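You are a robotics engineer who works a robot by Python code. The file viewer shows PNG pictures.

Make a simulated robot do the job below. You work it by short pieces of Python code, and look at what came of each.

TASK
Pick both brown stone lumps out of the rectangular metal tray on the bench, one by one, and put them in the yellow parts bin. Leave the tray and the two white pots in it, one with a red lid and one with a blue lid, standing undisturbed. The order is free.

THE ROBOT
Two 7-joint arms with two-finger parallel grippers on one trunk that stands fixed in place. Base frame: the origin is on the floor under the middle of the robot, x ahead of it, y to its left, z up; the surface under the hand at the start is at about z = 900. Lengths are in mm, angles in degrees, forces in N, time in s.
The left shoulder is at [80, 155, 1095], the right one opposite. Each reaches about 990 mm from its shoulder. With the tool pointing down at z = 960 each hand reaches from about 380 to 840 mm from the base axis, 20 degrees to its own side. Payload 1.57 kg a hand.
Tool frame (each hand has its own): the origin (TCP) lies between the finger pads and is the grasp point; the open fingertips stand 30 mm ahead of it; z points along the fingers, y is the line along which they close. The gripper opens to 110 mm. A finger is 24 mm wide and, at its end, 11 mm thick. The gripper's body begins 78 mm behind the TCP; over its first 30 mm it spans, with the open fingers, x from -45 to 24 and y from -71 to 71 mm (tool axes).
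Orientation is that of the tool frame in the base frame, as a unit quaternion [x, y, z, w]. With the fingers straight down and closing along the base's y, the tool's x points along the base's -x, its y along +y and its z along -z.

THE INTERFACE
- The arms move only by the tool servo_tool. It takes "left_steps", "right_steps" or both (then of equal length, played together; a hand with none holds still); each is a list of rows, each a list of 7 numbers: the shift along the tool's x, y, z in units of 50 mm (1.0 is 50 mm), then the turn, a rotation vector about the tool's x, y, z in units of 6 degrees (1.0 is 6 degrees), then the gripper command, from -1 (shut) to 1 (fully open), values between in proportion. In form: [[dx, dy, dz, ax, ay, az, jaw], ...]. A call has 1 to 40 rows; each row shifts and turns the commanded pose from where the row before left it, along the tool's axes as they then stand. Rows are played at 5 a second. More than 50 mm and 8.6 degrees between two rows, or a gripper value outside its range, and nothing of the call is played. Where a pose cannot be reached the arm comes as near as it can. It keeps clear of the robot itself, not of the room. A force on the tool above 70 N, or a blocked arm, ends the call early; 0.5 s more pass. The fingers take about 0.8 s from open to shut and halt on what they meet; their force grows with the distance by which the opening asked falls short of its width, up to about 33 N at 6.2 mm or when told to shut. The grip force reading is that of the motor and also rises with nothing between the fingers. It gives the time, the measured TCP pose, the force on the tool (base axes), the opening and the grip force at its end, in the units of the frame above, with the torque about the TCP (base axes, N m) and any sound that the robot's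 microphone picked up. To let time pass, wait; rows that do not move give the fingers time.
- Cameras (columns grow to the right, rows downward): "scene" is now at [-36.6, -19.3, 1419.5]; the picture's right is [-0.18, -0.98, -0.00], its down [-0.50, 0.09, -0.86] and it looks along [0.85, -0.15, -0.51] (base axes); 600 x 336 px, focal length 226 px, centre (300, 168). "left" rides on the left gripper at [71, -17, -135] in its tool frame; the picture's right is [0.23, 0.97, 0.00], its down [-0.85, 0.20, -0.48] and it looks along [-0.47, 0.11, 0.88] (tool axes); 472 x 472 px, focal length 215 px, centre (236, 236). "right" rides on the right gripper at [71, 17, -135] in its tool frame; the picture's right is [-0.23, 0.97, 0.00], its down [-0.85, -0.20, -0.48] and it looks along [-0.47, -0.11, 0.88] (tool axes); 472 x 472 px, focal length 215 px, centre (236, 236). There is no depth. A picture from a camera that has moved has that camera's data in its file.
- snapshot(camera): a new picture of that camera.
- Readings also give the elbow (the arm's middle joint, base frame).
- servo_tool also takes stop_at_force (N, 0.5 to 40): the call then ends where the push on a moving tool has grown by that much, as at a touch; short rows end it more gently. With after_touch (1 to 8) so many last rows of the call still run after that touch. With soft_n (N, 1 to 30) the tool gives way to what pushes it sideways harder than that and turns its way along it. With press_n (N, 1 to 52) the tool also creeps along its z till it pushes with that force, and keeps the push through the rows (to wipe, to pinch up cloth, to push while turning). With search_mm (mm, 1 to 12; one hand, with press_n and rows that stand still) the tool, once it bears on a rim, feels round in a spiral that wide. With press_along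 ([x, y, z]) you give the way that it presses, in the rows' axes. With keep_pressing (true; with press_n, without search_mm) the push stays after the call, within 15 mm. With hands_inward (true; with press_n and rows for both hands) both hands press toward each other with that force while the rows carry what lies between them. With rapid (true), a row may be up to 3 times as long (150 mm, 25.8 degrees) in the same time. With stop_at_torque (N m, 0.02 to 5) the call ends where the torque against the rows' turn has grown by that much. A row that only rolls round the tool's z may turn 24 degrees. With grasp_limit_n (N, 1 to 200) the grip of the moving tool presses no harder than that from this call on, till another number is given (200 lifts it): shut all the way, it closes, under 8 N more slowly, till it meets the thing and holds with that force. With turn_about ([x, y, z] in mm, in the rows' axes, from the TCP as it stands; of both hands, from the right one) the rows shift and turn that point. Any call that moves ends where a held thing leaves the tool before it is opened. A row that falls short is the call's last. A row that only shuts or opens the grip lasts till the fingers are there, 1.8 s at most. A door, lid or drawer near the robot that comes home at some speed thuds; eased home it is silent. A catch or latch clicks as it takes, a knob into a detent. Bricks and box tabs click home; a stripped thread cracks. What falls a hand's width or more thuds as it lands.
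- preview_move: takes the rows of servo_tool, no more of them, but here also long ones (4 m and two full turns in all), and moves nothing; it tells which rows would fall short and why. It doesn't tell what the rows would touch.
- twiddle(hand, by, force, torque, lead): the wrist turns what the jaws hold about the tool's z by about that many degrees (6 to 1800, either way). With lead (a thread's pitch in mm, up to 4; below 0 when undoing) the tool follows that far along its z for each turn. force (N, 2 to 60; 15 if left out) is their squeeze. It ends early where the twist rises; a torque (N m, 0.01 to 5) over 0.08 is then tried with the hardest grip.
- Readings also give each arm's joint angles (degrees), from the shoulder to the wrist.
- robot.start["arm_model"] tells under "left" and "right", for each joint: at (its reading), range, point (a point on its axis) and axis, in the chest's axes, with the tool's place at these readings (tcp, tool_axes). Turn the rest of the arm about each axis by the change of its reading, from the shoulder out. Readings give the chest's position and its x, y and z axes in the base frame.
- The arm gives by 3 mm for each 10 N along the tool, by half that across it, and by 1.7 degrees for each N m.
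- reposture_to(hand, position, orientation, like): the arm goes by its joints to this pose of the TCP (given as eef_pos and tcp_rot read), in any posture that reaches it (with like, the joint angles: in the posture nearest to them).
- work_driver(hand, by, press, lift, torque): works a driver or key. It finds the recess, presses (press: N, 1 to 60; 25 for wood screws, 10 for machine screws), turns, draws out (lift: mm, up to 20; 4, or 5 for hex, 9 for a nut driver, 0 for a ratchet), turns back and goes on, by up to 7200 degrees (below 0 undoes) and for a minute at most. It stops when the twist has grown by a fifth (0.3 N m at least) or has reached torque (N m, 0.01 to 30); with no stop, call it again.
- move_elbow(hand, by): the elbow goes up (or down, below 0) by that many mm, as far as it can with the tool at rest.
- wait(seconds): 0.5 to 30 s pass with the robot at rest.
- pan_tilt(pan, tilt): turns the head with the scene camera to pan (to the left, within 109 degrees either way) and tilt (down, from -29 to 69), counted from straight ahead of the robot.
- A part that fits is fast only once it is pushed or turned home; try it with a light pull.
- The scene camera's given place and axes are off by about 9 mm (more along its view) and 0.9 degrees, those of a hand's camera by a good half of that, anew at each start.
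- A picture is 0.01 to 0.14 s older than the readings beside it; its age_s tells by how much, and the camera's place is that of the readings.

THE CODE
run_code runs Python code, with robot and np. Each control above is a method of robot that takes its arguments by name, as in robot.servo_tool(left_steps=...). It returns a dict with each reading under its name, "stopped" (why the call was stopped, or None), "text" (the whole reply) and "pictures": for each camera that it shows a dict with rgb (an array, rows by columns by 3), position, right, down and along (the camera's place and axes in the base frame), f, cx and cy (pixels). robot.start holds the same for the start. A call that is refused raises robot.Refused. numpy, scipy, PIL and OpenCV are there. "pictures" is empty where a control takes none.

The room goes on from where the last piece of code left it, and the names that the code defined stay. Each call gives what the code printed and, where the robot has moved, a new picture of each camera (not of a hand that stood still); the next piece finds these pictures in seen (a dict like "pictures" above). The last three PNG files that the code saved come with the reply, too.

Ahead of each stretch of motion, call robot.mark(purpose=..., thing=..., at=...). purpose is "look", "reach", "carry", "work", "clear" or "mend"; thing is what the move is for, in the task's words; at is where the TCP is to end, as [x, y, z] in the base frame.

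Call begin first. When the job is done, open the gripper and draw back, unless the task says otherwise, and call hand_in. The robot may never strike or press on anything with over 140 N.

Request:
begin()

```text
The code runs in /workdir/runs/start0.
clock: 0.0
left_eef_pos: [509.0, -64.5, 1272.3]
left_tcp_rot: [0.0, 1.0, 0.001, -0.001]
left_wrist_force: [-0.8, -0.1, -0.2]
left_ft_torque: [0.03, -0.01, 0.0]
left_grip_width: 109.9
left_grasp_force: 0.1
left_joint angles: [-33.3, 18.6, 0.4, 74.2, -7.8, 92.2, 33.7]
left_elbow: [214.0, 126.0, 1463.7]
right_eef_pos: [435.7, -428.6, 1238.3]
right_tcp_rot: [0.0, 1.0, 0.001, 0.0]
right_wrist_force: [-0.1, 0.4, -0.3]
right_ft_torque: [0.02, 0.02, 0.03]
right_grip_width: 110.0
right_grasp_force: 0.0
right_joint angles: [29.0, 3.4, -1.3, 86.8, -7.8, 85.2, -30.0]
right_elbow: [132.6, -246.5, 1474.1]
chest position: [83.1, -1.7, 1094.6]
chest axes: [[1.0, 0.0, -0.0026], [0.0, 1.0, 0.001], [0.0026, -0.001, 1.0]]
head pan, tilt: [-10.2, 30.4]
at 0 s; pictures: scene, right, left
```

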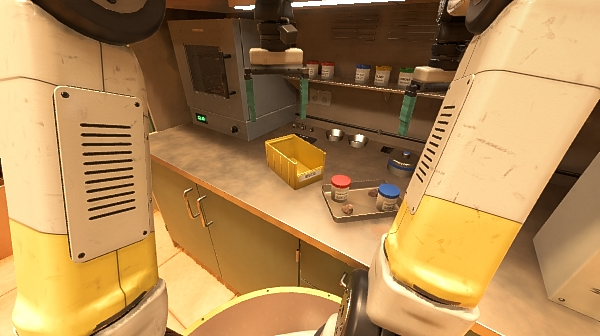

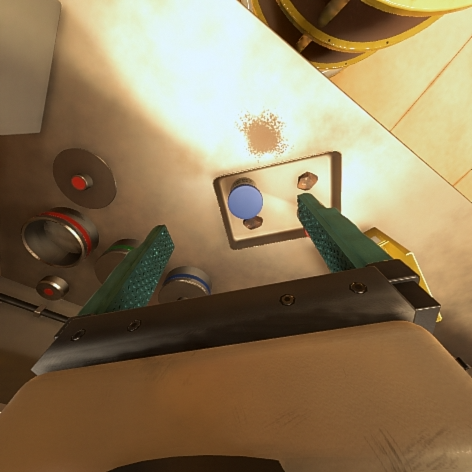

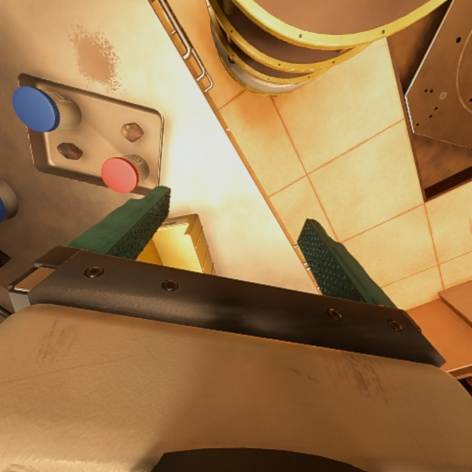

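```python
from PIL import Image
import os
S=robot.start
print(S.keys())
P=S['pictures']
for k,p in P.items():
    print(k,{a:(b if a!='rgb' else b.shape) for a,b in p.items()})
def crop(p,box,s,name):
    im=Image.fromarray(p['rgb'].astype(np.uint8)).crop(box)
    im=im.resize((im.width*s,im.height*s),Image.LANCZOS); im.save(name)
crop(P['scene'],(250,110,430,240),6,'a.png')
crop(P['right'],(200,130,440,330),5,'b.png')
crop(P['left'],(0,60,230,290),5,'c.png')
print(S['arm_model'])
```

```text
dict_keys(['stopped', 'text', 'clock', 'left_eef_pos', 'left_tcp_rot', 'left_wrist_force', 'left_ft_torque', 'left_grip_width', 'left_grasp_force', 'left_joint angles', 'left_elbow', 'right_eef_pos', 'right_tcp_rot', 'right_wrist_force', 'right_ft_torque', 'right_grip_width', 'right_grasp_force', 'right_joint angles', 'right_elbow', 'chest position', 'chest axes', 'head pan, tilt', 'pictures', 'arm_model'])
scene {'position': array([ -36.6,  -19.3, 1419.5]), 'right': array([-1.764e-01, -9.843e-01, -5.000e-04]), 'down': array([-0.5002,  0.0901, -0.8612]), 'along': array([ 0.8477, -0.1517, -0.5082]), 'f': 226.4, 'cx': 300.0, 'cy': 168.0, 'age_s': 0.031, 'rgb': (336, 600, 3)}
right {'position': array([ 365.1, -411.1, 1375.8]), 'right': array([2.269e-01, 9.739e-01, 3.000e-04]), 'down': array([ 0.8556, -0.1996,  0.4776]), 'along': array([ 0.4653, -0.1081, -0.8786]), 'f': 215.2, 'cx': 236.0, 'cy': 236.0, 'age_s': 0.018, 'rgb': (472, 472, 3)}
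left {'position': array([ 437.1,  -81.1, 1408.4]), 'right': array([-0.2277,  0.9737,  0.0013]), 'down': array([0.8552, 0.1993, 0.4785]), 'along': array([ 0.4656,  0.1102, -0.8781]), 'f': 215.2, 'cx': 236.0, 'cy': 236.0, 'age_s': 0.036, 'rgb': (472, 472, 3)}
{'left': {'at': [-33.3, 18.58, 0.43, 74.21, -7.8, 92.23, 33.74], 'range': [[-129.0, 129.0], [-84.0, 118.0], [-147.0, 147.0], [2.0, 147.0], [-164.0, 164.0], [-115.0, 115.0], [-172.0, 172.0]], 'point': [[-2.5, 132.0, -147.9], [-2.8, 156.1, 0.2], [28.2, 153.6, 113.6], [131.0, 125.9, 369.6], [225.0, 69.4, 412.5], [421.4, -61.9, 422.7], [421.7, -62.0, 352.7]], 'axis': [[-0.0026, 0.1603, 0.9871], [0.5494, 0.825, -0.1325], [-0.2638, 0.0208, -0.9644], [0.5553, 0.8207, -0.1342], [-0.8307, 0.555, -0.043], [0.5555, 0.8315, 0.0015], [-0.0043, 0.0011, 1.0]], 'slides': [False, False, False, False, False, False, False], 'tcp': [422.5, -62.2, 179.7], 'tool_axes': [[-1.0, 0.0, -0.0043], [0.0, 1.0, -0.0011], [0.0043, -0.0011, -1.0]]}, 'right': {'at': [29.03, 3.37, -1.35, 86.76, -7.8, 85.18, -30.03], 'range': [[-129.0, 129.0], [-84.0, 118.0], [-147.0, 147.0], [2.0, 147.0], [-164.0, 164.0], [-115.0, 115.0], [-172.0, 172.0]], 'point': [[-2.5, -130.2, -147.6], [-2.8, -153.9, 0.5], [2.9, -175.9, 115.9], [49.5, -245.8, 380.1], [145.5, -307.4, 409.2], [349.6, -425.4, 390.3], [349.9, -425.5, 320.3]], 'axis': [[0.0026, 0.1584, -0.9874], [0.4849, 0.8634, 0.1397], [0.0488, -0.1862, 0.9813], [0.5052, 0.8521, 0.1366], [0.863, -0.4989, -0.08], [0.5006, 0.8657, 0.0013], [0.0041, -0.0009, -1.0]], 'slides': [False, False, False, False, False, False, False], 'tcp': [350.6, -425.7, 147.3], 'tool_axes': [[-1.0, 0.0001, -0.0041], [0.0001, 1.0, -0.0009], [0.0041, -0.0009, -1.0]]}}
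at 0 s; pictures: a.png, b.png, c.png
```

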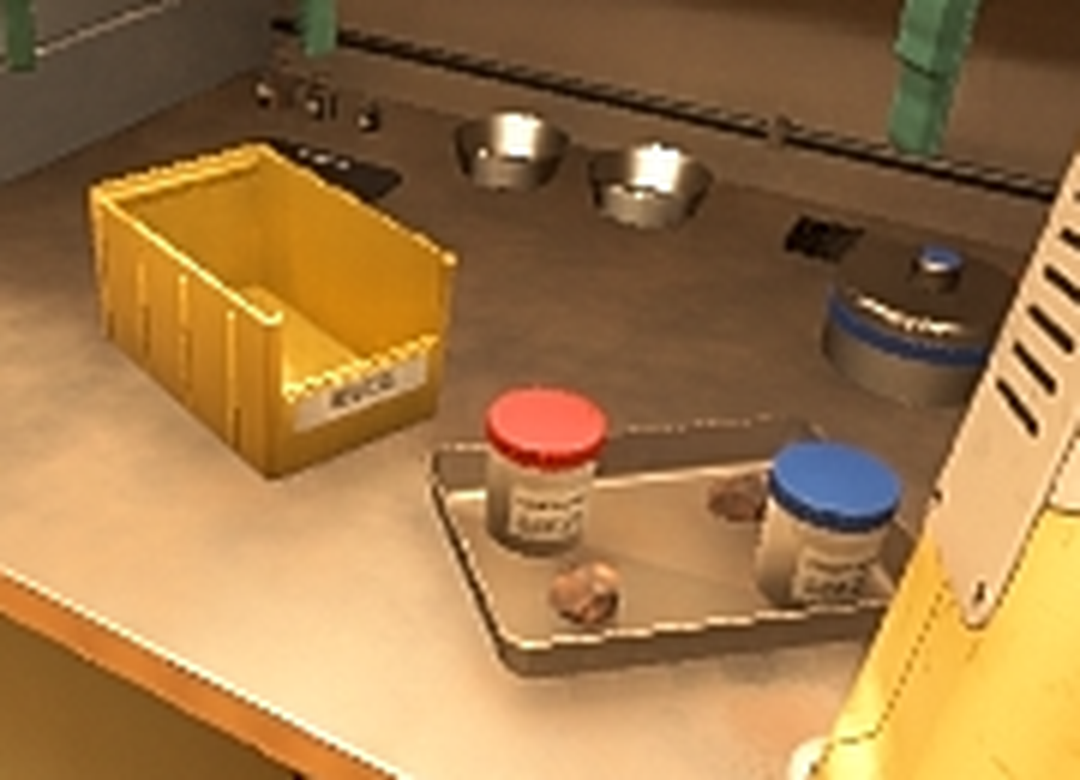

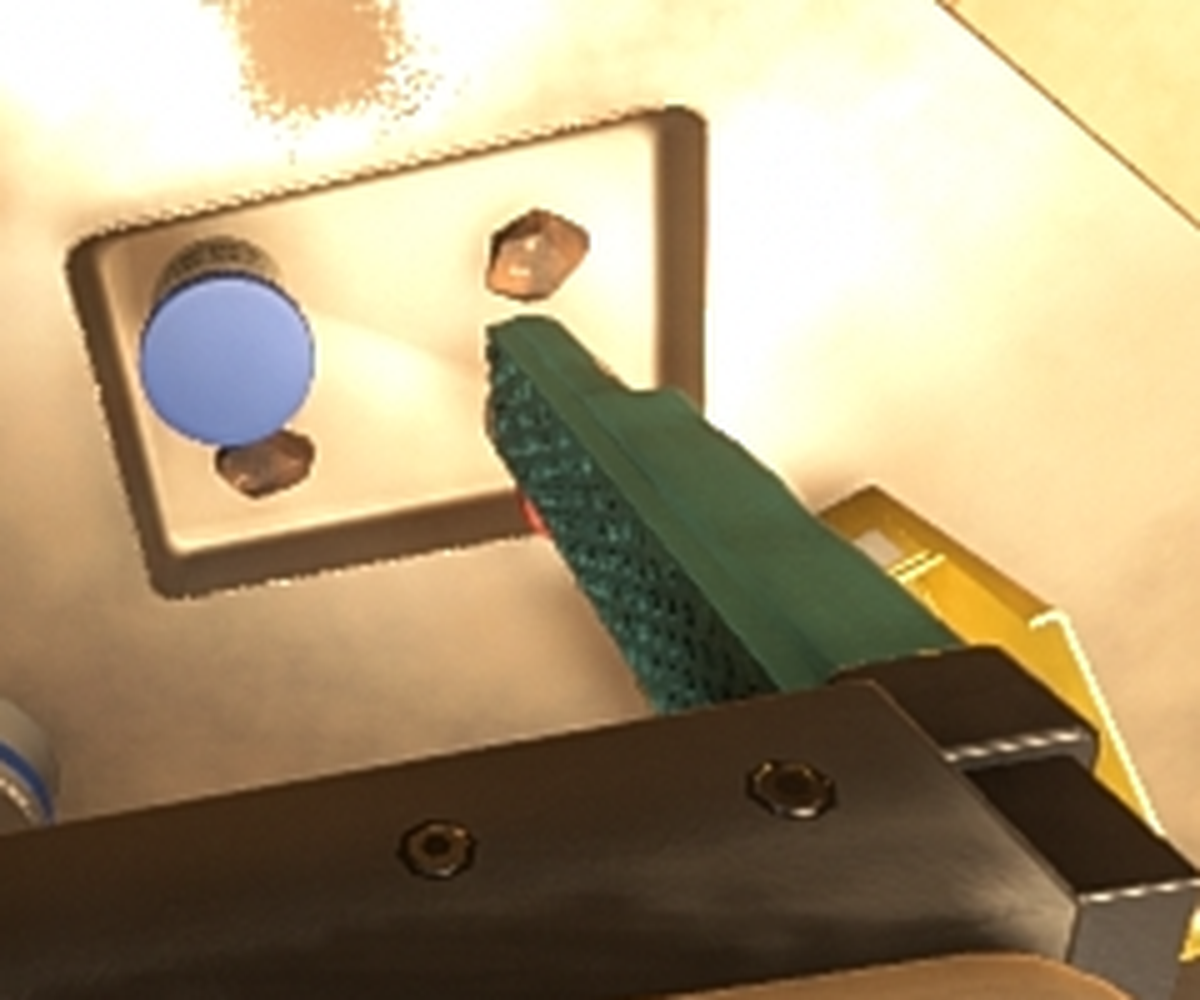

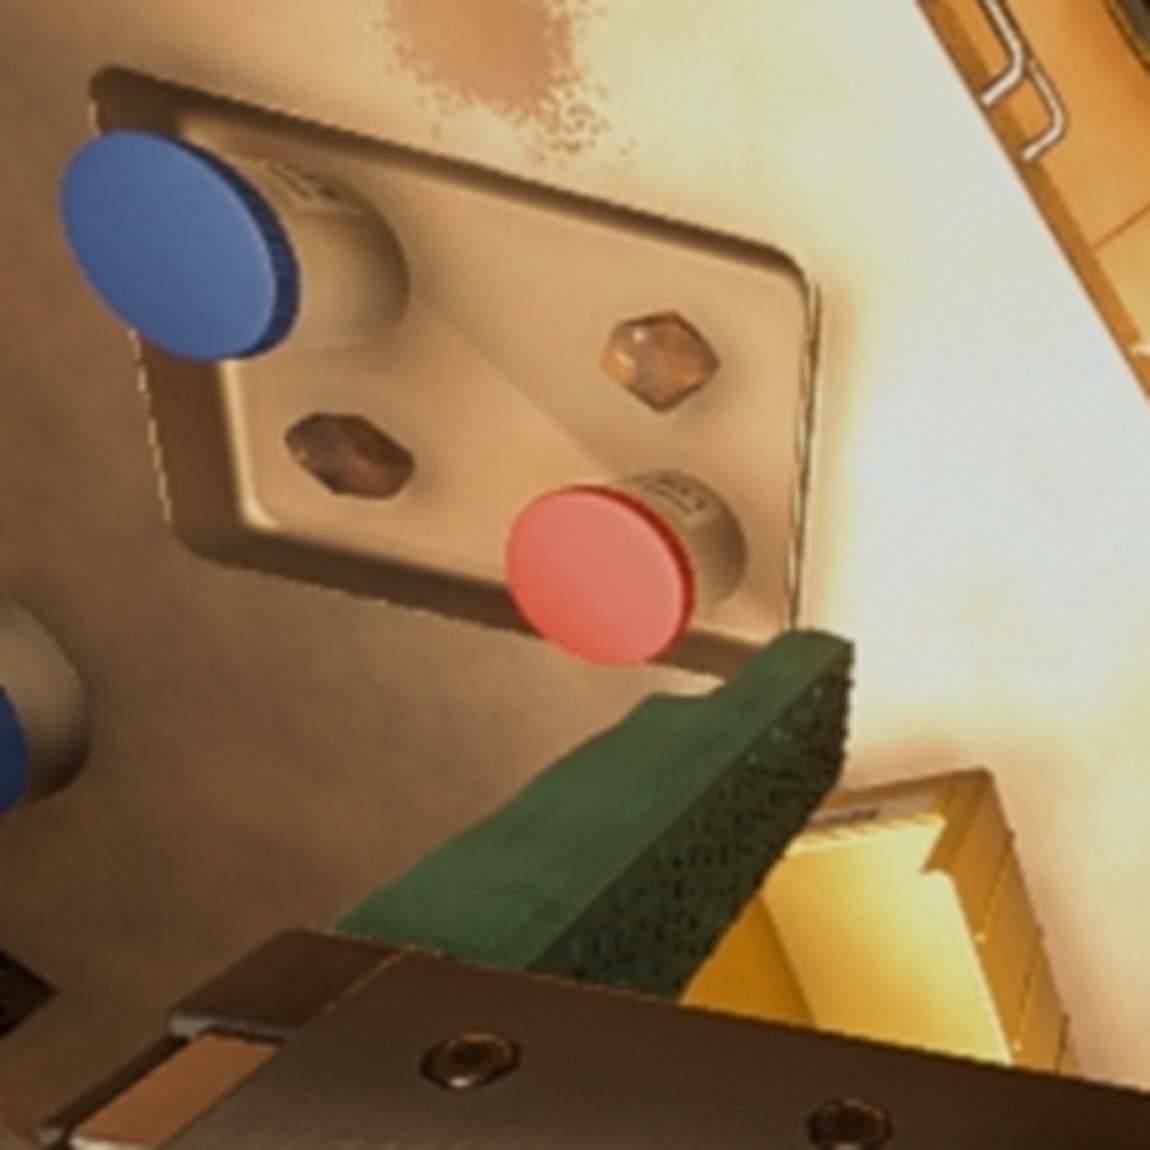

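```python
def ray(p,u,v):
    d=p['along']+p['right']*(u-p['cx'])/p['f']+p['down']*(v-p['cy'])/p['f']
    return np.array(p['position'],float),d/np.linalg.norm(d)
def tri(*obs):
    A=np.zeros((3,3));b=np.zeros(3);rs=[]
    for p,u,v in obs:
        o,d=ray(p,u,v);M=np.eye(3)-np.outer(d,d);A+=M;b+=M@o;rs.append((o,M))
    x=np.linalg.solve(A,b)
    return x.round(1),[round(float(np.linalg.norm(M@(x-o))),1) for o,M in rs]
def onz(p,u,v,z):
    o,d=ray(p,u,v);return (o+d*(z-o[2])/d[2]).round(1)
def proj(p,x):
    d=np.array(x,float)-p['position'];z=d@p['along']
    return np.array([p['cx']+p['f']*(d@p['right'])/z,p['cy']+p['f']*(d@p['down'])/z])
sc=lambda u,v:(P['scene'],250+u/6,110+v/6)
rc=lambda u,v:(P['right'],200+u/5,130+v/5)
lc=lambda u,v:(P['left'],u/5,60+v/5)
print('lump A',tri(sc(586,593),rc(537,255),lc(660,360)),tri(rc(537,255),lc(660,360)))
print('lump B',tri(sc(742,497),rc(265,462),lc(350,455)),tri(rc(265,462),lc(350,455)))
print('blue',tri(sc(835,475),rc(227,361),lc(172,245)),tri(rc(227,361),lc(172,245)))
print('red',tri(sc(546,419),lc(594,576)))
print('tray near-left rim',tri(sc(512,648),rc(697,112),lc(803,262)))
print('tray far-right rim',tri(sc(800,418),rc(163,595),lc(183,548)))
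print('tray near-right rim',tri(rc(70,247),lc(97,72)))
print('tray far-left rim',onz(*sc(432,452),925))
print('bin front-near bottom',tri(sc(272,478),rc(873,486),lc(988,768)))
print('bin front-near top',tri(sc(275,318),rc(1050,615),lc(942,875)))
for n,uv in dict(fn=(275,318),ff=(452,258),bn=(93,190),bf=(260,146)).items():
    print(n,[onz(*sc(*uv),z) for z in (990,1000,1010)])
for n,uv in dict(fn=(272,478),ff=(436,415),bn=(105,338)).items():
    print(n,[onz(*sc(*uv),z) for z in (900,)])
```

```text
lump A (array([ 513.2, -285. ,  910.9]), [3.8, 2.9, 3.4]) (array([ 512.4, -286.9,  910.3]), [2.5, 2.5])
lump B (array([ 583.7, -416.5,  908.9]), [6.3, 4.4, 4.8]) (array([ 582.4, -419.8,  908.2]), [3.2, 3.2])
blue (array([ 505.8, -420.6,  979.8]), [6.1, 4.8, 4.4]) (array([ 504.8, -424.6,  976.4]), [3.0, 3.0])
red (array([ 581.6, -276.3,  987.1]), [2.5, 2.5])
tray near-left rim (array([ 464.1, -224.3,  925.8]), [3.3, 3.8, 4.6])
tray far-right rim (array([ 633.9, -478.3,  928.6]), [6.6, 4.2, 4.3])
tray near-right rim (array([ 460., -480.,  925.]), [2.5, 2.5])
tray far-left rim [ 645.7 -226.4  925. ]
bin front-near bottom (array([ 670.2, -128.5,  897.7]), [2.0, 2.6, 3.4])
bin front-near top (array([ 666.1, -129.5, 1019.8]), [0.9, 2.2, 3.0])
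fn [array([ 720.2, -138.3,  990. ]), array([ 702.6, -135.6, 1000. ]), array([ 685. , -132.8, 1010. ])]
ff [array([ 783.1, -274.2,  990. ]), array([ 764. , -268.3, 1000. ]), array([ 744.9, -262.4, 1010. ])]
bn [array([945.4, -32.1, 990. ]), array([ 922.6,  -31.8, 1000. ]), array([ 899.7,  -31.5, 1010. ])]
bf [array([1011.1, -173.1,  990. ]), array([ 986.7, -169.5, 1000. ]), array([ 962.3, -165.9, 1010. ])]
fn [array([ 670.1, -127.3,  900. ])]
ff [array([ 723.1, -251.2,  900. ])]
bn [array([871. , -30.8, 900. ])]
at 0 s; pictures: none, as the robot has not moved
```

```python
import cv2
from scipy.spatial.transform import Rotation as Rot, Slerp
def top(p,c,z,half=50,s=6,grid=10):
    n=int(2*half*s)
    j,i=np.meshgrid(np.arange(n),np.arange(n))
    X=c[0]+half-i/s; Y=c[1]+half-j/s
    D=np.stack([X,Y,np.full_like(X,z)],-1)-p['position']
    zz=D@p['along']
    u=p['cx']+p['f']*(D@p['right'])/zz-0.5; v=p['cy']+p['f']*(D@p['down'])/zz-0.5
    im=cv2.remap(np.ascontiguousarray(p['rgb'].astype(np.uint8)),u.astype(np.float32),v.astype(np.float32),cv2.INTER_CUBIC)
    ov=im.copy()
    for k in np.arange(-half,half+1,grid):
        q=int((half-k)*s)
        col=(0,0,255) if k==0 else (0,255,255)
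        cv2.line(ov,(q,0),(q,n),col,1);cv2.line(ov,(0,q),(n,q),col,1)
    return cv2.addWeighted(im,0.65,ov,0.35,0)
A0=(513,-286);B0=(583,-419)
Image.fromarray(np.vstack([np.hstack([top(P[k],c,911,s=5) for k in('right','left')]) for c in (A0,B0)])).save('a.png')
Image.fromarray(np.hstack([top(P[k],(550,-350),903,half=150,s=2,grid=50) for k in('right','left')])).save('b.png')
def Rdown(yaw):
    return Rot.from_euler('z',yaw,degrees=True)*Rot.from_quat([0,1,0,0])
def row(p0,R0,p1,R1,j):
    return list(R0.inv().apply(np.array(p1,float)-p0)/50)+list((R0.inv()*R1).as_rotvec(degrees=True)/6)+[j]
def prev(hand,way,st):
    p=np.array(st[hand+'_eef_pos'],float);R=Rot.from_quat(st[hand+'_tcp_rot']);rows=[]
    for q,Q in way:
        rows.append(row(p,R,q,Q,0.3));p=np.array(q,float);R=Q
    return robot.preview_move(**{hand+'_steps':rows})
r=prev('right',[((513,-286,1040),Rdown(0)),((513,-286,935),Rdown(0)),((513,-286,1060),Rdown(0)),((770,-160,1080),Rdown(25)),((770,-160,950),Rdown(25))],S)
print(r['text'])
r=prev('left',[((513,-286,1040),Rdown(0)),((513,-286,935),Rdown(0)),((513,-286,1060),Rdown(0)),((770,-160,1080),Rdown(25)),((770,-160,950),Rdown(25))],S)
print(r['text'])
```

```text
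every row is in reach
left hand would fall short: row 4, 5 (row 4: the arm is stretched; short by 76.0 mm and 6.0 degrees; no clear posture reaches the last pose from here; it does with the tool turned by [-27.0, -13.0, 0.0] degrees about the base axes)
at 0 s; pictures: scene, a.png, b.png
```

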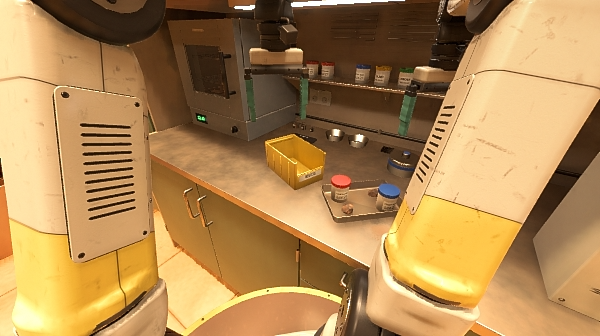

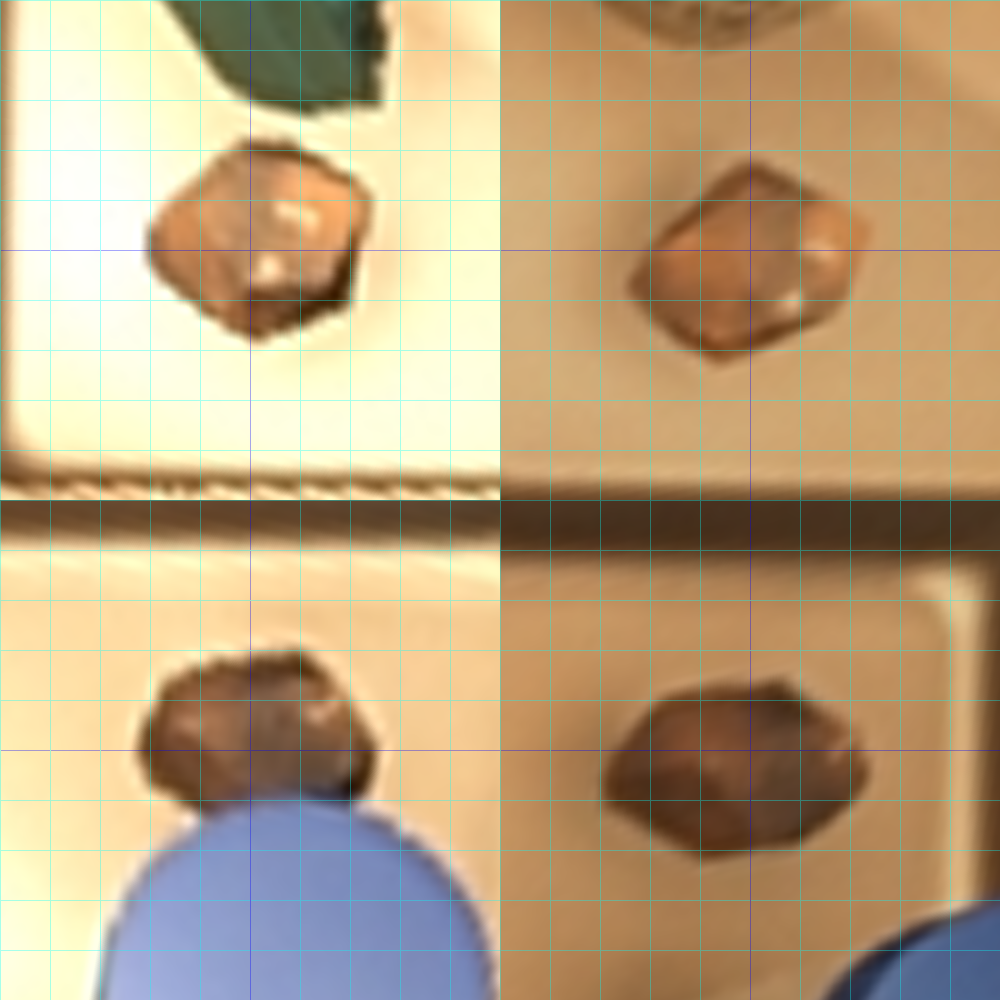

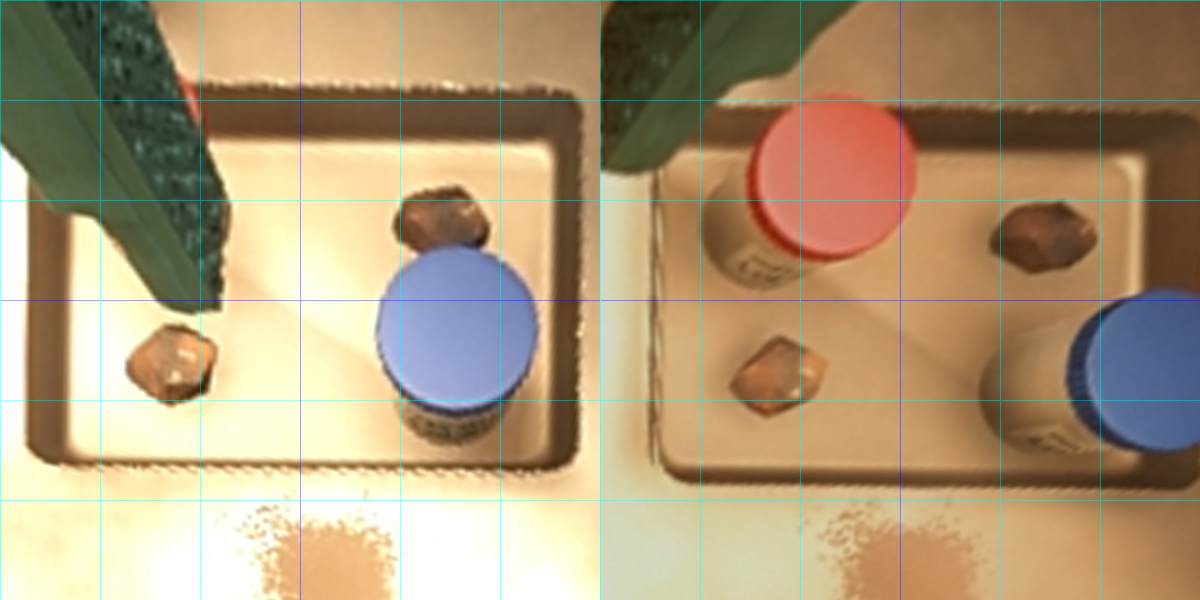

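```python
from scipy.interpolate import PchipInterpolator, CubicSpline
def jaw(w): return float(np.clip(w/55-1,-1,1))
def pose(st,hand): return np.array(st[hand+'_eef_pos'],float),Rot.from_quat(st[hand+'_tcp_rot'])
def ease(t): return 0.5-0.5*np.cos(np.pi*np.clip(t,0,1))
def rounded(pts,rad):
    pts=[np.array(p,float) for p in pts];out=[pts[0]]
    for i in range(1,len(pts)-1):
        a,b,c=pts[i-1:i+2];r=rad[i-1] if hasattr(rad,'__len__') else rad
        la,lc_=np.linalg.norm(a-b),np.linalg.norm(c-b)
        p=b+(a-b)/la*min(r,la*(0.95 if i==1 else 0.5));q=b+(c-b)/lc_*min(r,lc_*(0.95 if i==len(pts)-2 else 0.5))
        for t in np.linspace(0,1,15): out.append((1-t)**2*p+2*t*(1-t)*b+t*t*q)
    out.append(pts[-1]);return np.array(out)
def plan(st,hand,pts,R1,n,rad=40,turn=(0,1)):
    p0,R0=pose(st,hand);C=rounded([p0]+list(pts),rad)
    s=np.r_[0,np.cumsum(np.linalg.norm(np.diff(C,axis=0),axis=1))];s/=s[-1]
    sl=Slerp([0,1],Rot.concatenate([R0,R1]));out=[]
    for t in np.linspace(0,1,n+1):
        u=ease(t)
        out.append((np.array([np.interp(u,s,C[:,k]) for k in range(3)]),sl(ease((t-turn[0])/(turn[1]-turn[0])))))
    return out
def torows(tr,j):
    js=j if hasattr(j,'__len__') else [j]*(len(tr)-1)
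    rows=[[float(v) for v in row(*tr[i],*tr[i+1],js[i])] for i in range(len(tr)-1)]
    a=np.array(rows);print('max step',(np.linalg.norm(a[:,:3],axis=1)*50).max().round(1),'max turn',(np.linalg.norm(a[:,3:6],axis=1)*6).max().round(1))
    return rows
def show(r,h='right'):
    print(r['stopped'],r['clock'],{k[len(h)+1:]:r[k] for k in r if k.startswith(h)})
    for l in r['text'].splitlines():
        if 'sound' in l.lower() or 'heard' in l.lower(): print(l)
rr=torows(plan(S,'right',[(505,-296,1110),(512,-287,1030)],Rdown(38),12,rad=70),jaw(60))
ll=torows(plan(S,'left',[(500,60,1272)],pose(S,'left')[1],12),1.0)
pv=robot.preview_move(left_steps=ll,right_steps=rr);print(pv['text'])
if 'every row' in pv['text']:
    robot.mark(purpose='reach',thing='first brown stone lump',at=[512,-287,935])
    st=robot.servo_tool(left_steps=ll,right_steps=rr);show(st);show(st,'left')
```

```text
max step 35.2 max turn 4.9
max step 16.2 max turn 0.0
every row is in reach
None 3.5 {'eef_pos': [513.0, -284.5, 1031.4], 'tcp_rot': [-0.323, 0.946, 0.0, 0.0], 'wrist_force': [0.2, -0.2, -1.2], 'ft_torque': [-0.01, 0.01, -0.03], 'grip_width': 60.2, 'grasp_force': 0.0, 'joint angles': [19.6, 14.5, 7.6, 111.2, -13.6, 53.2, -41.9], 'elbow': [209.1, -252.7, 1455.9], "joints allow a turn about the tool's z of": [290.0, -140.0]}
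None 3.5 {'eef_pos': [498.2, 60.0, 1271.2], 'tcp_rot': [0.0, 1.0, 0.001, -0.001], 'wrist_force': [0.2, 0.0, -0.1], 'ft_torque': [0.01, 0.0, 0.02], 'grip_width': 109.9, 'grasp_force': 0.1, 'joint angles': [-24.2, 8.4, -3.5, 84.9, -8.1, 89.9, 20.9], 'elbow': [167.4, 179.6, 1478.4], "joints allow a turn about the tool's z of": [190.0, -150.0]}
at 4 s; pictures: scene, right, left
```

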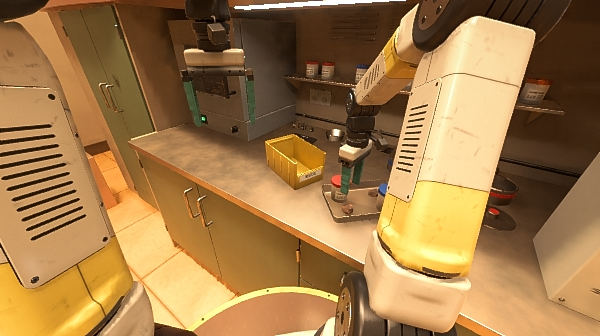

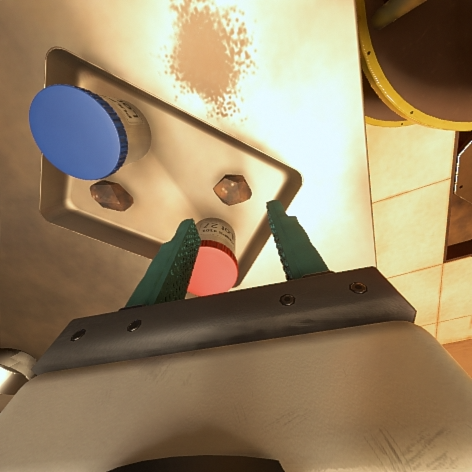

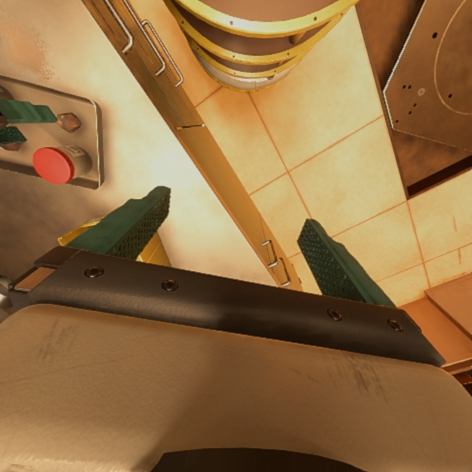

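```python
P1=dict(seen)
crop(P1['right'],(170,140,320,310),7,'a.png')
crop(P1['right'],(20,40,190,260),5,'b.png')
Image.fromarray(np.hstack([top(P1['right'],c,913,s=6) for c in (A0,B0)])).save('c.png')
p,R=pose(st,'right')
for y in(-30,30):
    for x in (-12,12):
        print(x,y,(proj(P1['right'],p+R.apply([x,y,30]))-[170,140])*7)
print({a:b for a,b in P1['right'].items() if a!='rgb'})
```

```text
-12 -30 [255.24745781 693.77834579]
12 -30 [196.57001547 522.63659434]
-12 30 [726.4014509  596.49803961]
12 30 [695.97680077 412.62343286]
{'position': array([ 445. , -316. , 1167.4]), 'right': array([-4.159e-01,  9.094e-01,  1.000e-04]), 'down': array([0.7989, 0.3653, 0.4779]), 'along': array([ 0.4346,  0.1989, -0.8784]), 'f': 215.2, 'cx': 236.0, 'cy': 236.0, 'age_s': 0.036}
at 4 s; pictures: a.png, b.png, c.png
```

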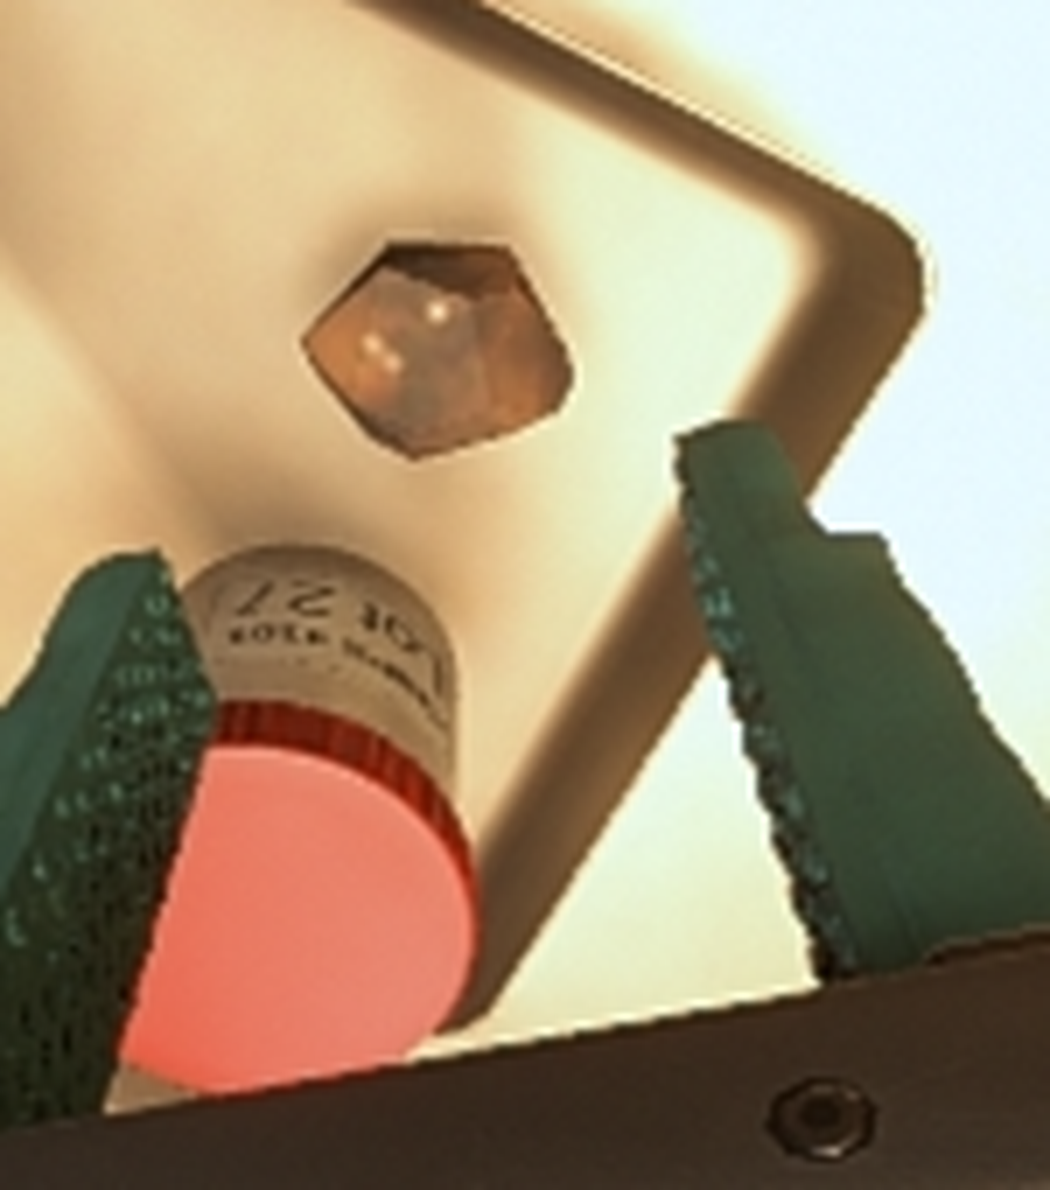

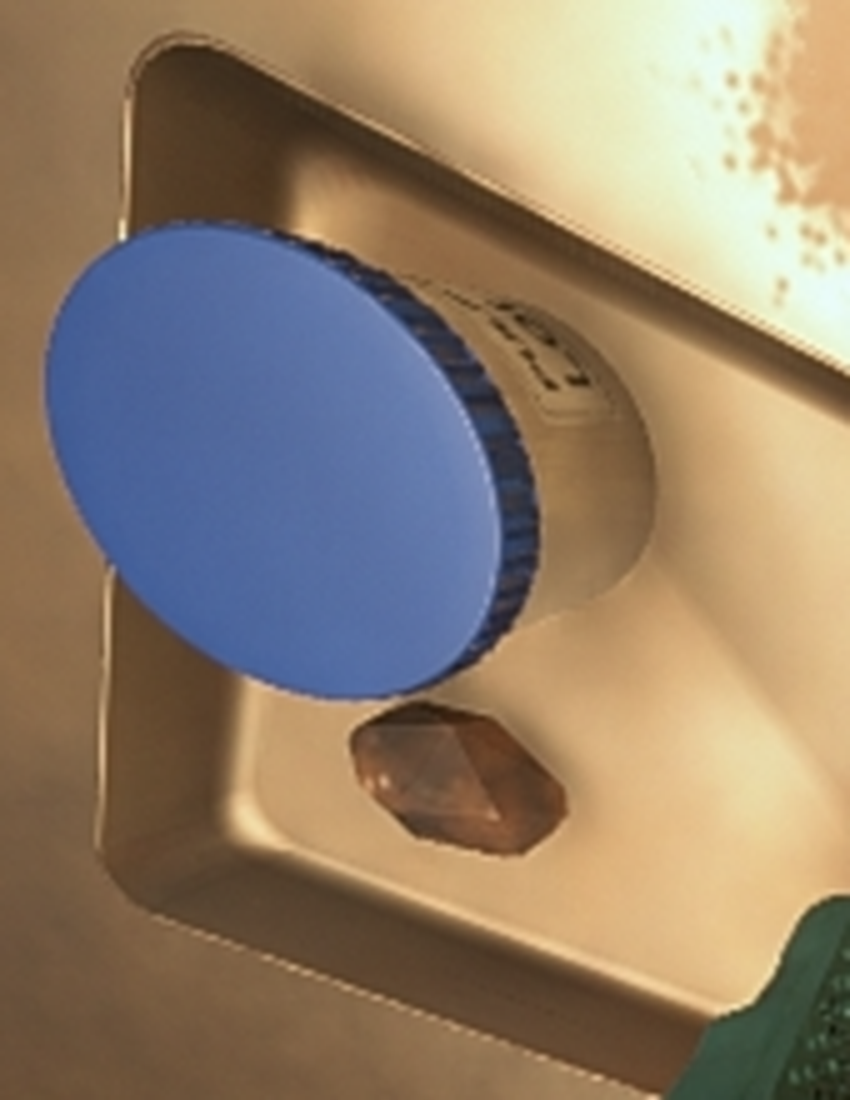

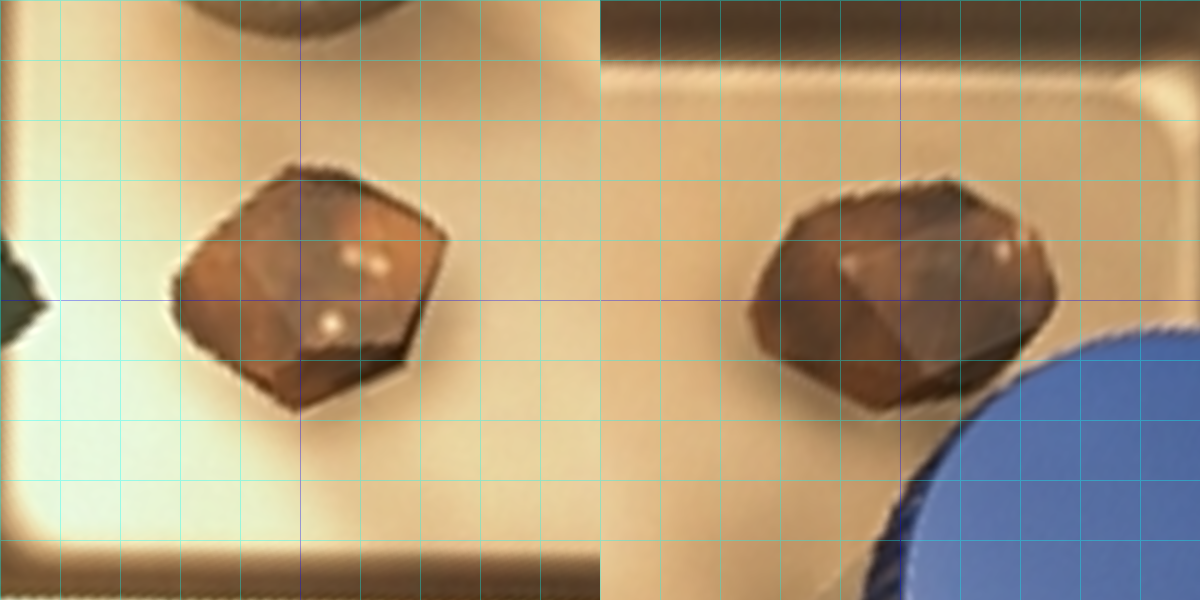

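```python
robot.mark(purpose='reach',thing='first brown stone lump',at=[514,-285,936])
st=robot.servo_tool(right_steps=torows(plan(st,'right',[(513.8,-285,936)],Rdown(38),7),jaw(60)));show(st)
crop(st['pictures']['right'],(150,140,320,310),6,'a.png')
crop(st['pictures']['scene'],(300,150,420,240),8,'b.png')
```

```text
max step 21.2 max turn 0.1
None 5.3 {'eef_pos': [513.4, -285.4, 935.4], 'tcp_rot': [-0.327, 0.945, 0.001, -0.002], 'wrist_force': [0.2, 0.9, 0.5], 'ft_torque': [-0.01, -0.02, 0.02], 'grip_width': 60.2, 'grasp_force': 0.0, 'joint angles': [19.4, 23.4, 5.4, 116.2, -17.5, 39.4, -39.3], 'elbow': [258.7, -269.3, 1425.5], "joints allow a turn about the tool's z of": [280.0, -170.0]}
Traceback (most recent call last):
  File "code6", line 4, in <module>
    crop(st['pictures']['right'],(150,140,320,310),6,'a.png')
         ~~~~~~~~~~~~~~^^^^^^^^^
KeyError: 'right'
at 5 s; pictures: scene, right
```

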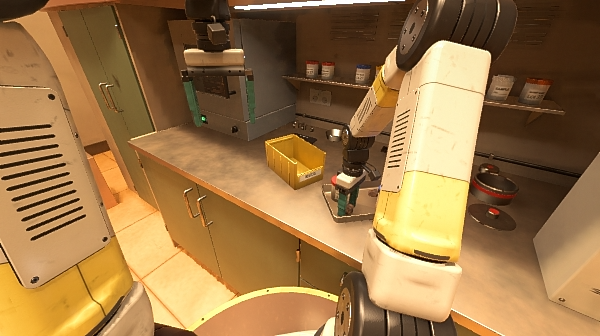

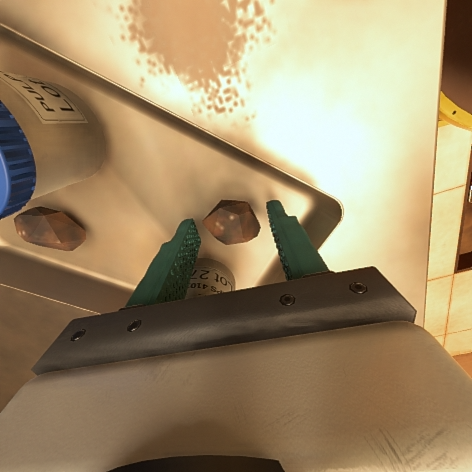

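```python
P2=dict(seen)
crop(P2['right'],(170,160,320,310),7,'a.png')
from scipy.optimize import least_squares
# bin: front centre x,y, yaw, W, L, ztop, zlip, zbot
def bp(q,s,t,z):
    a=np.radians(q[2]);return np.array([q[0]+s*np.cos(a)-t*np.sin(a),q[1]+s*np.sin(a)+t*np.cos(a),z])
def res(q):
    W,L,zt,zl,zb=q[3:]
    ob=[(bp(q,0,W/2,zb),[sc(272,478),rc(873,486),lc(988,768)]),(bp(q,0,W/2,zt),[sc(275,320),rc(1055,612),lc(945,872)]),
        (bp(q,0,-W/2,zt),[sc(456,258)]),(bp(q,L,W/2,zt),[sc(89,190)]),(bp(q,L,-W/2,zt),[sc(260,143)]),
        (bp(q,0,-W/2,zb),[sc(436,415)]),(bp(q,L,W/2,zb),[sc(105,338)]),(bp(q,0,W/2-5,zl),[sc(285,397),rc(935,555),lc(945,815)]),(bp(q,0,-W/2+5,zl),[sc(436,340)])]
    return np.concatenate([proj(p,X)-[u,v] for X,os_ in ob for p,u,v in os_])
f=least_squares(res,[697,-193,25,140,232,1020,960,900]);qb=f.x;print(qb.round(1),np.abs(f.fun).max())
crop(P2['scene'],(255,125,335,195),13,'b.png')
```

```text
[ 697.1 -193.2   25.2  139.7  231.9 1019.1  959.4  898.7] 2.123032071524392
at 5 s; pictures: a.png, b.png
```

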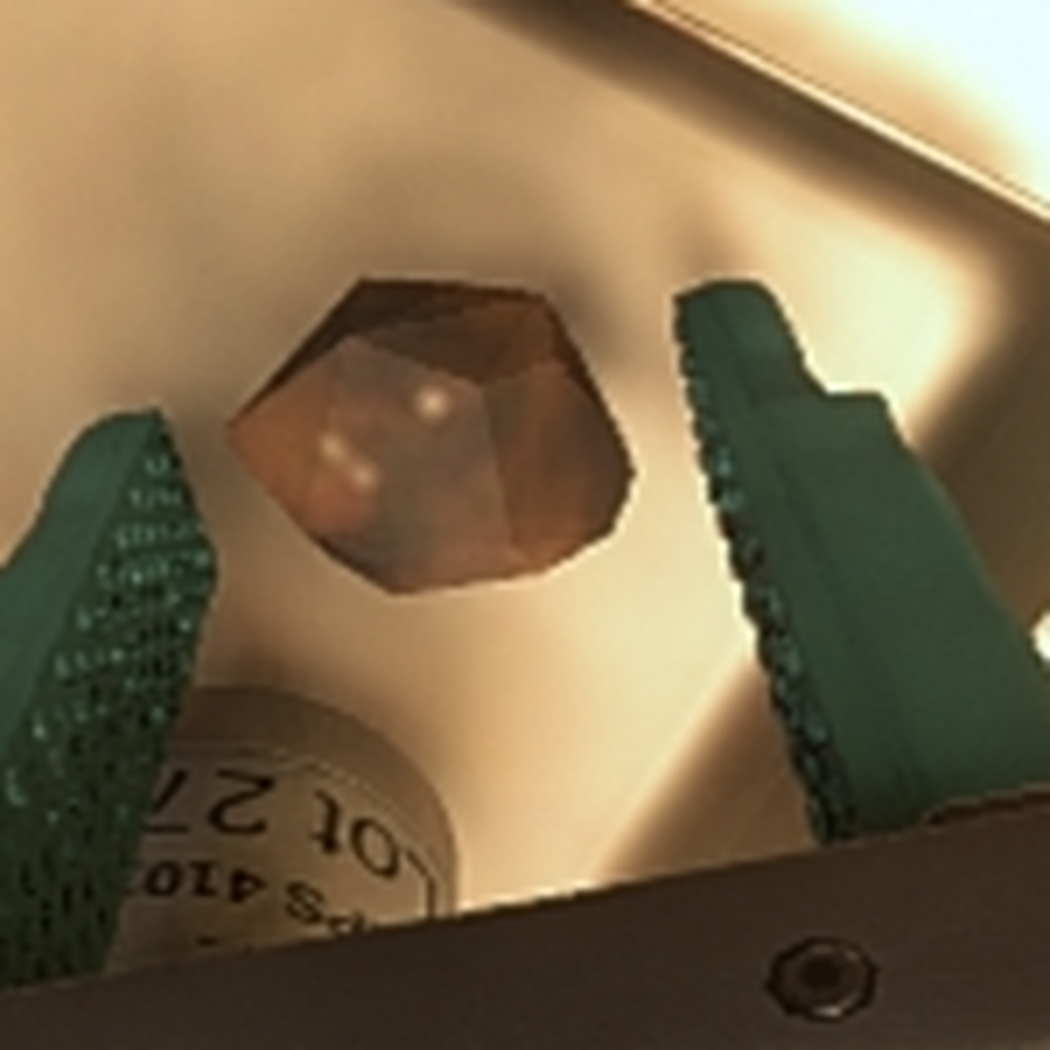

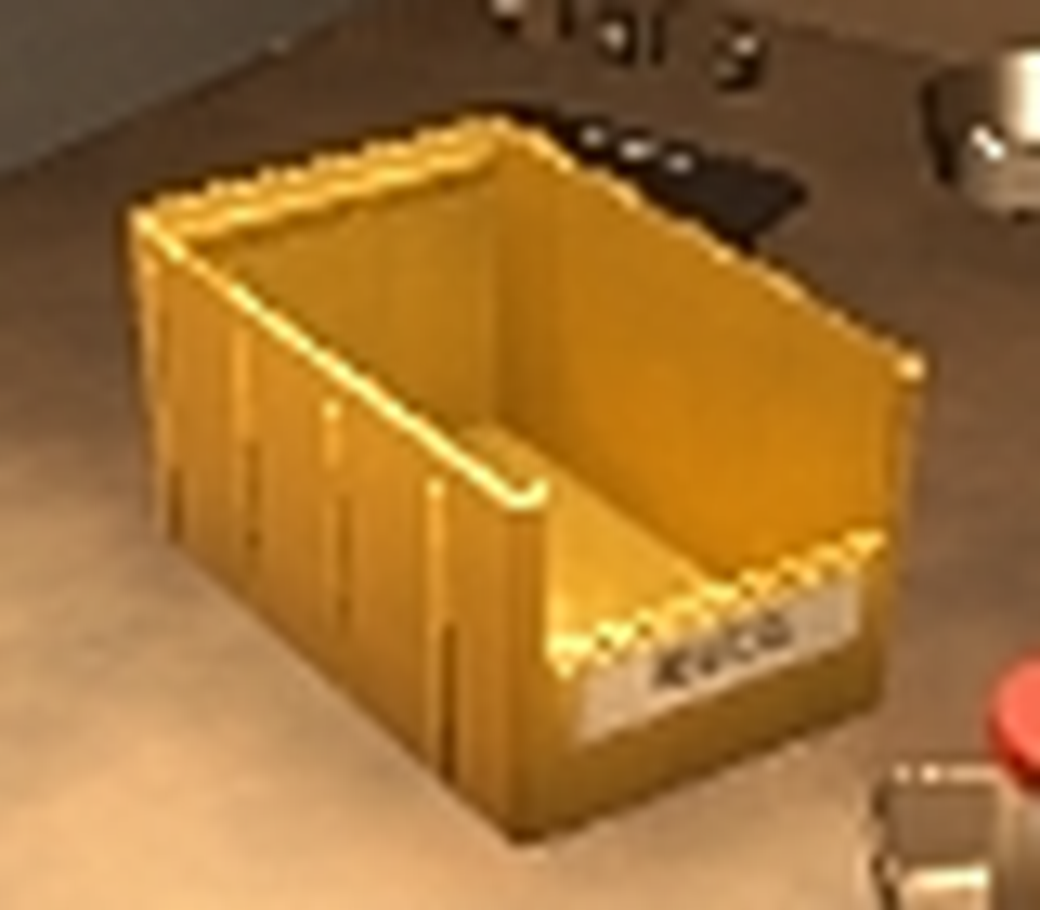

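```python
r1=lambda u,v:(P1['right'],170+u/7,140+v/7)
r2=lambda u,v:(P2['right'],170+u/7,160+v/7)
for n,a,b in [('V1',(301,343),(227,430)),('V3b',(575,375),(635,472)),('V5',(388,242),(362,279)),('V4',(511,246),(543,293)),('V2',(413,461),(393,595))]:
    print(n,tri(r1(*a),r2(*b)))
for z in (905,910,915,920):
    print(z,np.linalg.norm(onz(*r1(301,343),z)-onz(*r1(575,375),z)),np.linalg.norm(onz(*r2(227,430),z)-onz(*r2(635,472),z)))
for s in (60,90,110,125):
    X=bp(qb,s,-10,938);X1=bp(qb,min(s,70),-10,1065)
    print(s,X.round(),prev('right',[((514,-285,1060),Rdown(38)),(X1,Rdown(115)),(X+[0,0,50],Rdown(115)),(X,Rdown(115))],st)['text'])
```

```text
V1 (array([ 525.6, -310.2,  907.3]), [0.0, 0.0])
V3b (array([ 510.5, -263.2,  906.5]), [0.6, 0.6])
V5 (array([ 506.2, -302.1,  893.5]), [0.4, 0.4])
V4 (array([ 495.5, -283. ,  903.5]), [0.5, 0.5])
V2 (array([ 535.9, -283.9,  911.7]), [0.2, 0.2])
905 49.04987257883554 50.40674558032886
910 48.196472899995506 48.92044562348141
915 47.247857094264084 47.37108822900311
920 46.329796028042296 45.8530260724415
60 [ 756. -177.  938.] every row is in reach
90 [ 783. -164.  938.] every row is in reach
110 [ 801. -155.  938.] every row is in reach
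125 [ 815. -149.  938.] every row is in reach
at 5 s; pictures: scene
```

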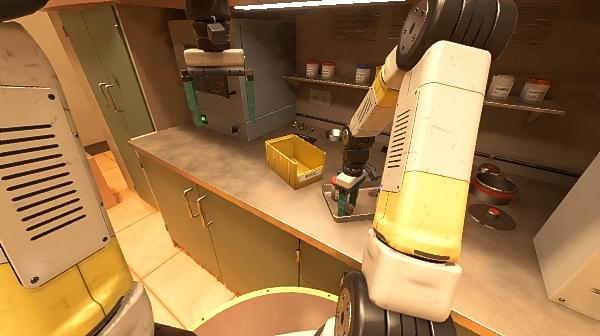

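```python
def corr(p,c):
    M=np.stack([p['right'],p['down'],p['along']],1)
    M2=M@Rot.from_rotvec(c[3:6],degrees=True).as_matrix()
    q=dict(p);q['position']=p['position']+M@c[:3];q['right'],q['down'],q['along']=M2.T;return q
rb1=lambda u,v:(P1['right'],20+u/5,40+v/5)
F={'V1':[('r',rc(486,285)),('l',lc(601,362)),('r',r1(301,343)),('r',r2(227,430))],
 'V3b':[('r',rc(590,243)),('l',lc(720,362)),('r',r1(575,375)),('r',r2(635,472))],
 'V4':[('r',rc(540,208)),('l',lc(672,310)),('r',r1(511,246)),('r',r2(543,293))],
 'V2':[('r',rc(535,301)),('l',lc(662,412)),('r',r1(413,461)),('r',r2(393,595))],
 'binb':[('s',sc(272,478)),('r',rc(873,486)),('l',lc(988,768))],
 'trNL':[('s',sc(512,648)),('r',rc(697,112)),('l',lc(803,262)),('r',r1(928,270)),('r',(P2['right'],344,211))],
 'trFR':[('s',sc(800,418)),('r',rc(163,595)),('l',lc(183,548)),('r',rb1(112,885))],
 'trNR':[('r',rc(70,247)),('l',lc(97,72)),('r',rb1(155,40))],
 'floorNL':[('r',rc(652,127)),('r',r1(810,235)),('r',r2(990,280))],
 'floorFR':[('r',rc(176,555)),('l',lc(250,522)),('r',rb1(232,835))],
}
names=list(F);X0=np.array([tri(*[o for _,o in F[n]])[0] for n in names])
pr,Rr=pose(st,'right');pl,Rl=pose(S,'left')
def resb(x):
    C={'r':x[:6],'l':x[6:12],'s':x[12:18]};X=x[18:].reshape(-1,3);out=[]
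    for n,xx in zip(names,X):
        for k,(p,u,v) in F[n]: out+=list((proj(corr(p,C[k]),xx)-[u,v])/0.7)
    q=corr(P2['right'],C['r'])
    out+=list((np.mean([proj(q,pr+Rr.apply([a,b,30])) for a in(-11,11) for b in(-30.5,30.5)],0)-[170+440/7,140+571/7])/0.7)
    for k,sp,sa in(('r',3,0.35),('l',3,0.35),('s',6,0.6)): out+=list(C[k][:3]/sp)+list(C[k][3:]/sa)
    return np.array(out)
f=least_squares(resb,np.r_[np.zeros(18),X0.ravel()],loss='soft_l1')
CC={'r':f.x[:6],'l':f.x[6:12],'s':f.x[12:18]}
print({k:v.round(2) for k,v in CC.items()},np.sqrt((f.fun**2).mean()))
for n,x in zip(names,f.x[18:].reshape(-1,3)): print(n,x.round(1))
```

```text
{'r': array([ 1.85, -0.27,  2.01,  0.52,  0.19,  0.06]), 'l': array([-1.08,  0.91,  1.41,  0.02, -0.14, -0.03]), 's': array([ 0.97, -2.39, -1.6 , -0.05,  0.33,  0.01])} 0.7753251399963036
V1 [ 517.7 -308.7  917.9]
V3b [ 506.4 -263.   910.8]
V4 [ 491.  -282.7  910.9]
V2 [ 530.2 -283.5  916.4]
binb [ 665.2 -130.2  902.9]
trNL [ 462.5 -225.2  933.5]
trFR [ 628.  -477.1  933.5]
trNR [ 459.4 -475.8  932.7]
floorNL [ 469.1 -237.   907.6]
floorFR [ 621.7 -469.2  906.1]
at 5 s; pictures: none, as the robot has not moved
```

```python
robot.mark(purpose='reach',thing='first brown stone lump',at=[514,-285,936])
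st=robot.servo_tool(right_steps=[[0,0,0,0,0,0,-1]],grasp_limit_n=20);show(st)
```

```text
None 6.6 {'eef_pos': [513.6, -285.7, 935.8], 'tcp_rot': [-0.327, 0.945, 0.001, -0.001], 'wrist_force': [-0.2, -0.3, -0.4], 'mean force': [-0.12, -0.37, 0.11], 'ft_torque': [0.0, 0.02, -0.02], 'grip_width': 42.0, 'grasp_force': 19.2, 'joint angles': [19.5, 23.4, 5.4, 116.2, -17.3, 39.4, -39.5], 'elbow': [258.7, -269.3, 1425.5], "joints allow a turn about the tool's z of": [280.0, -170.0]}
at 7 s; pictures: scene, right
```

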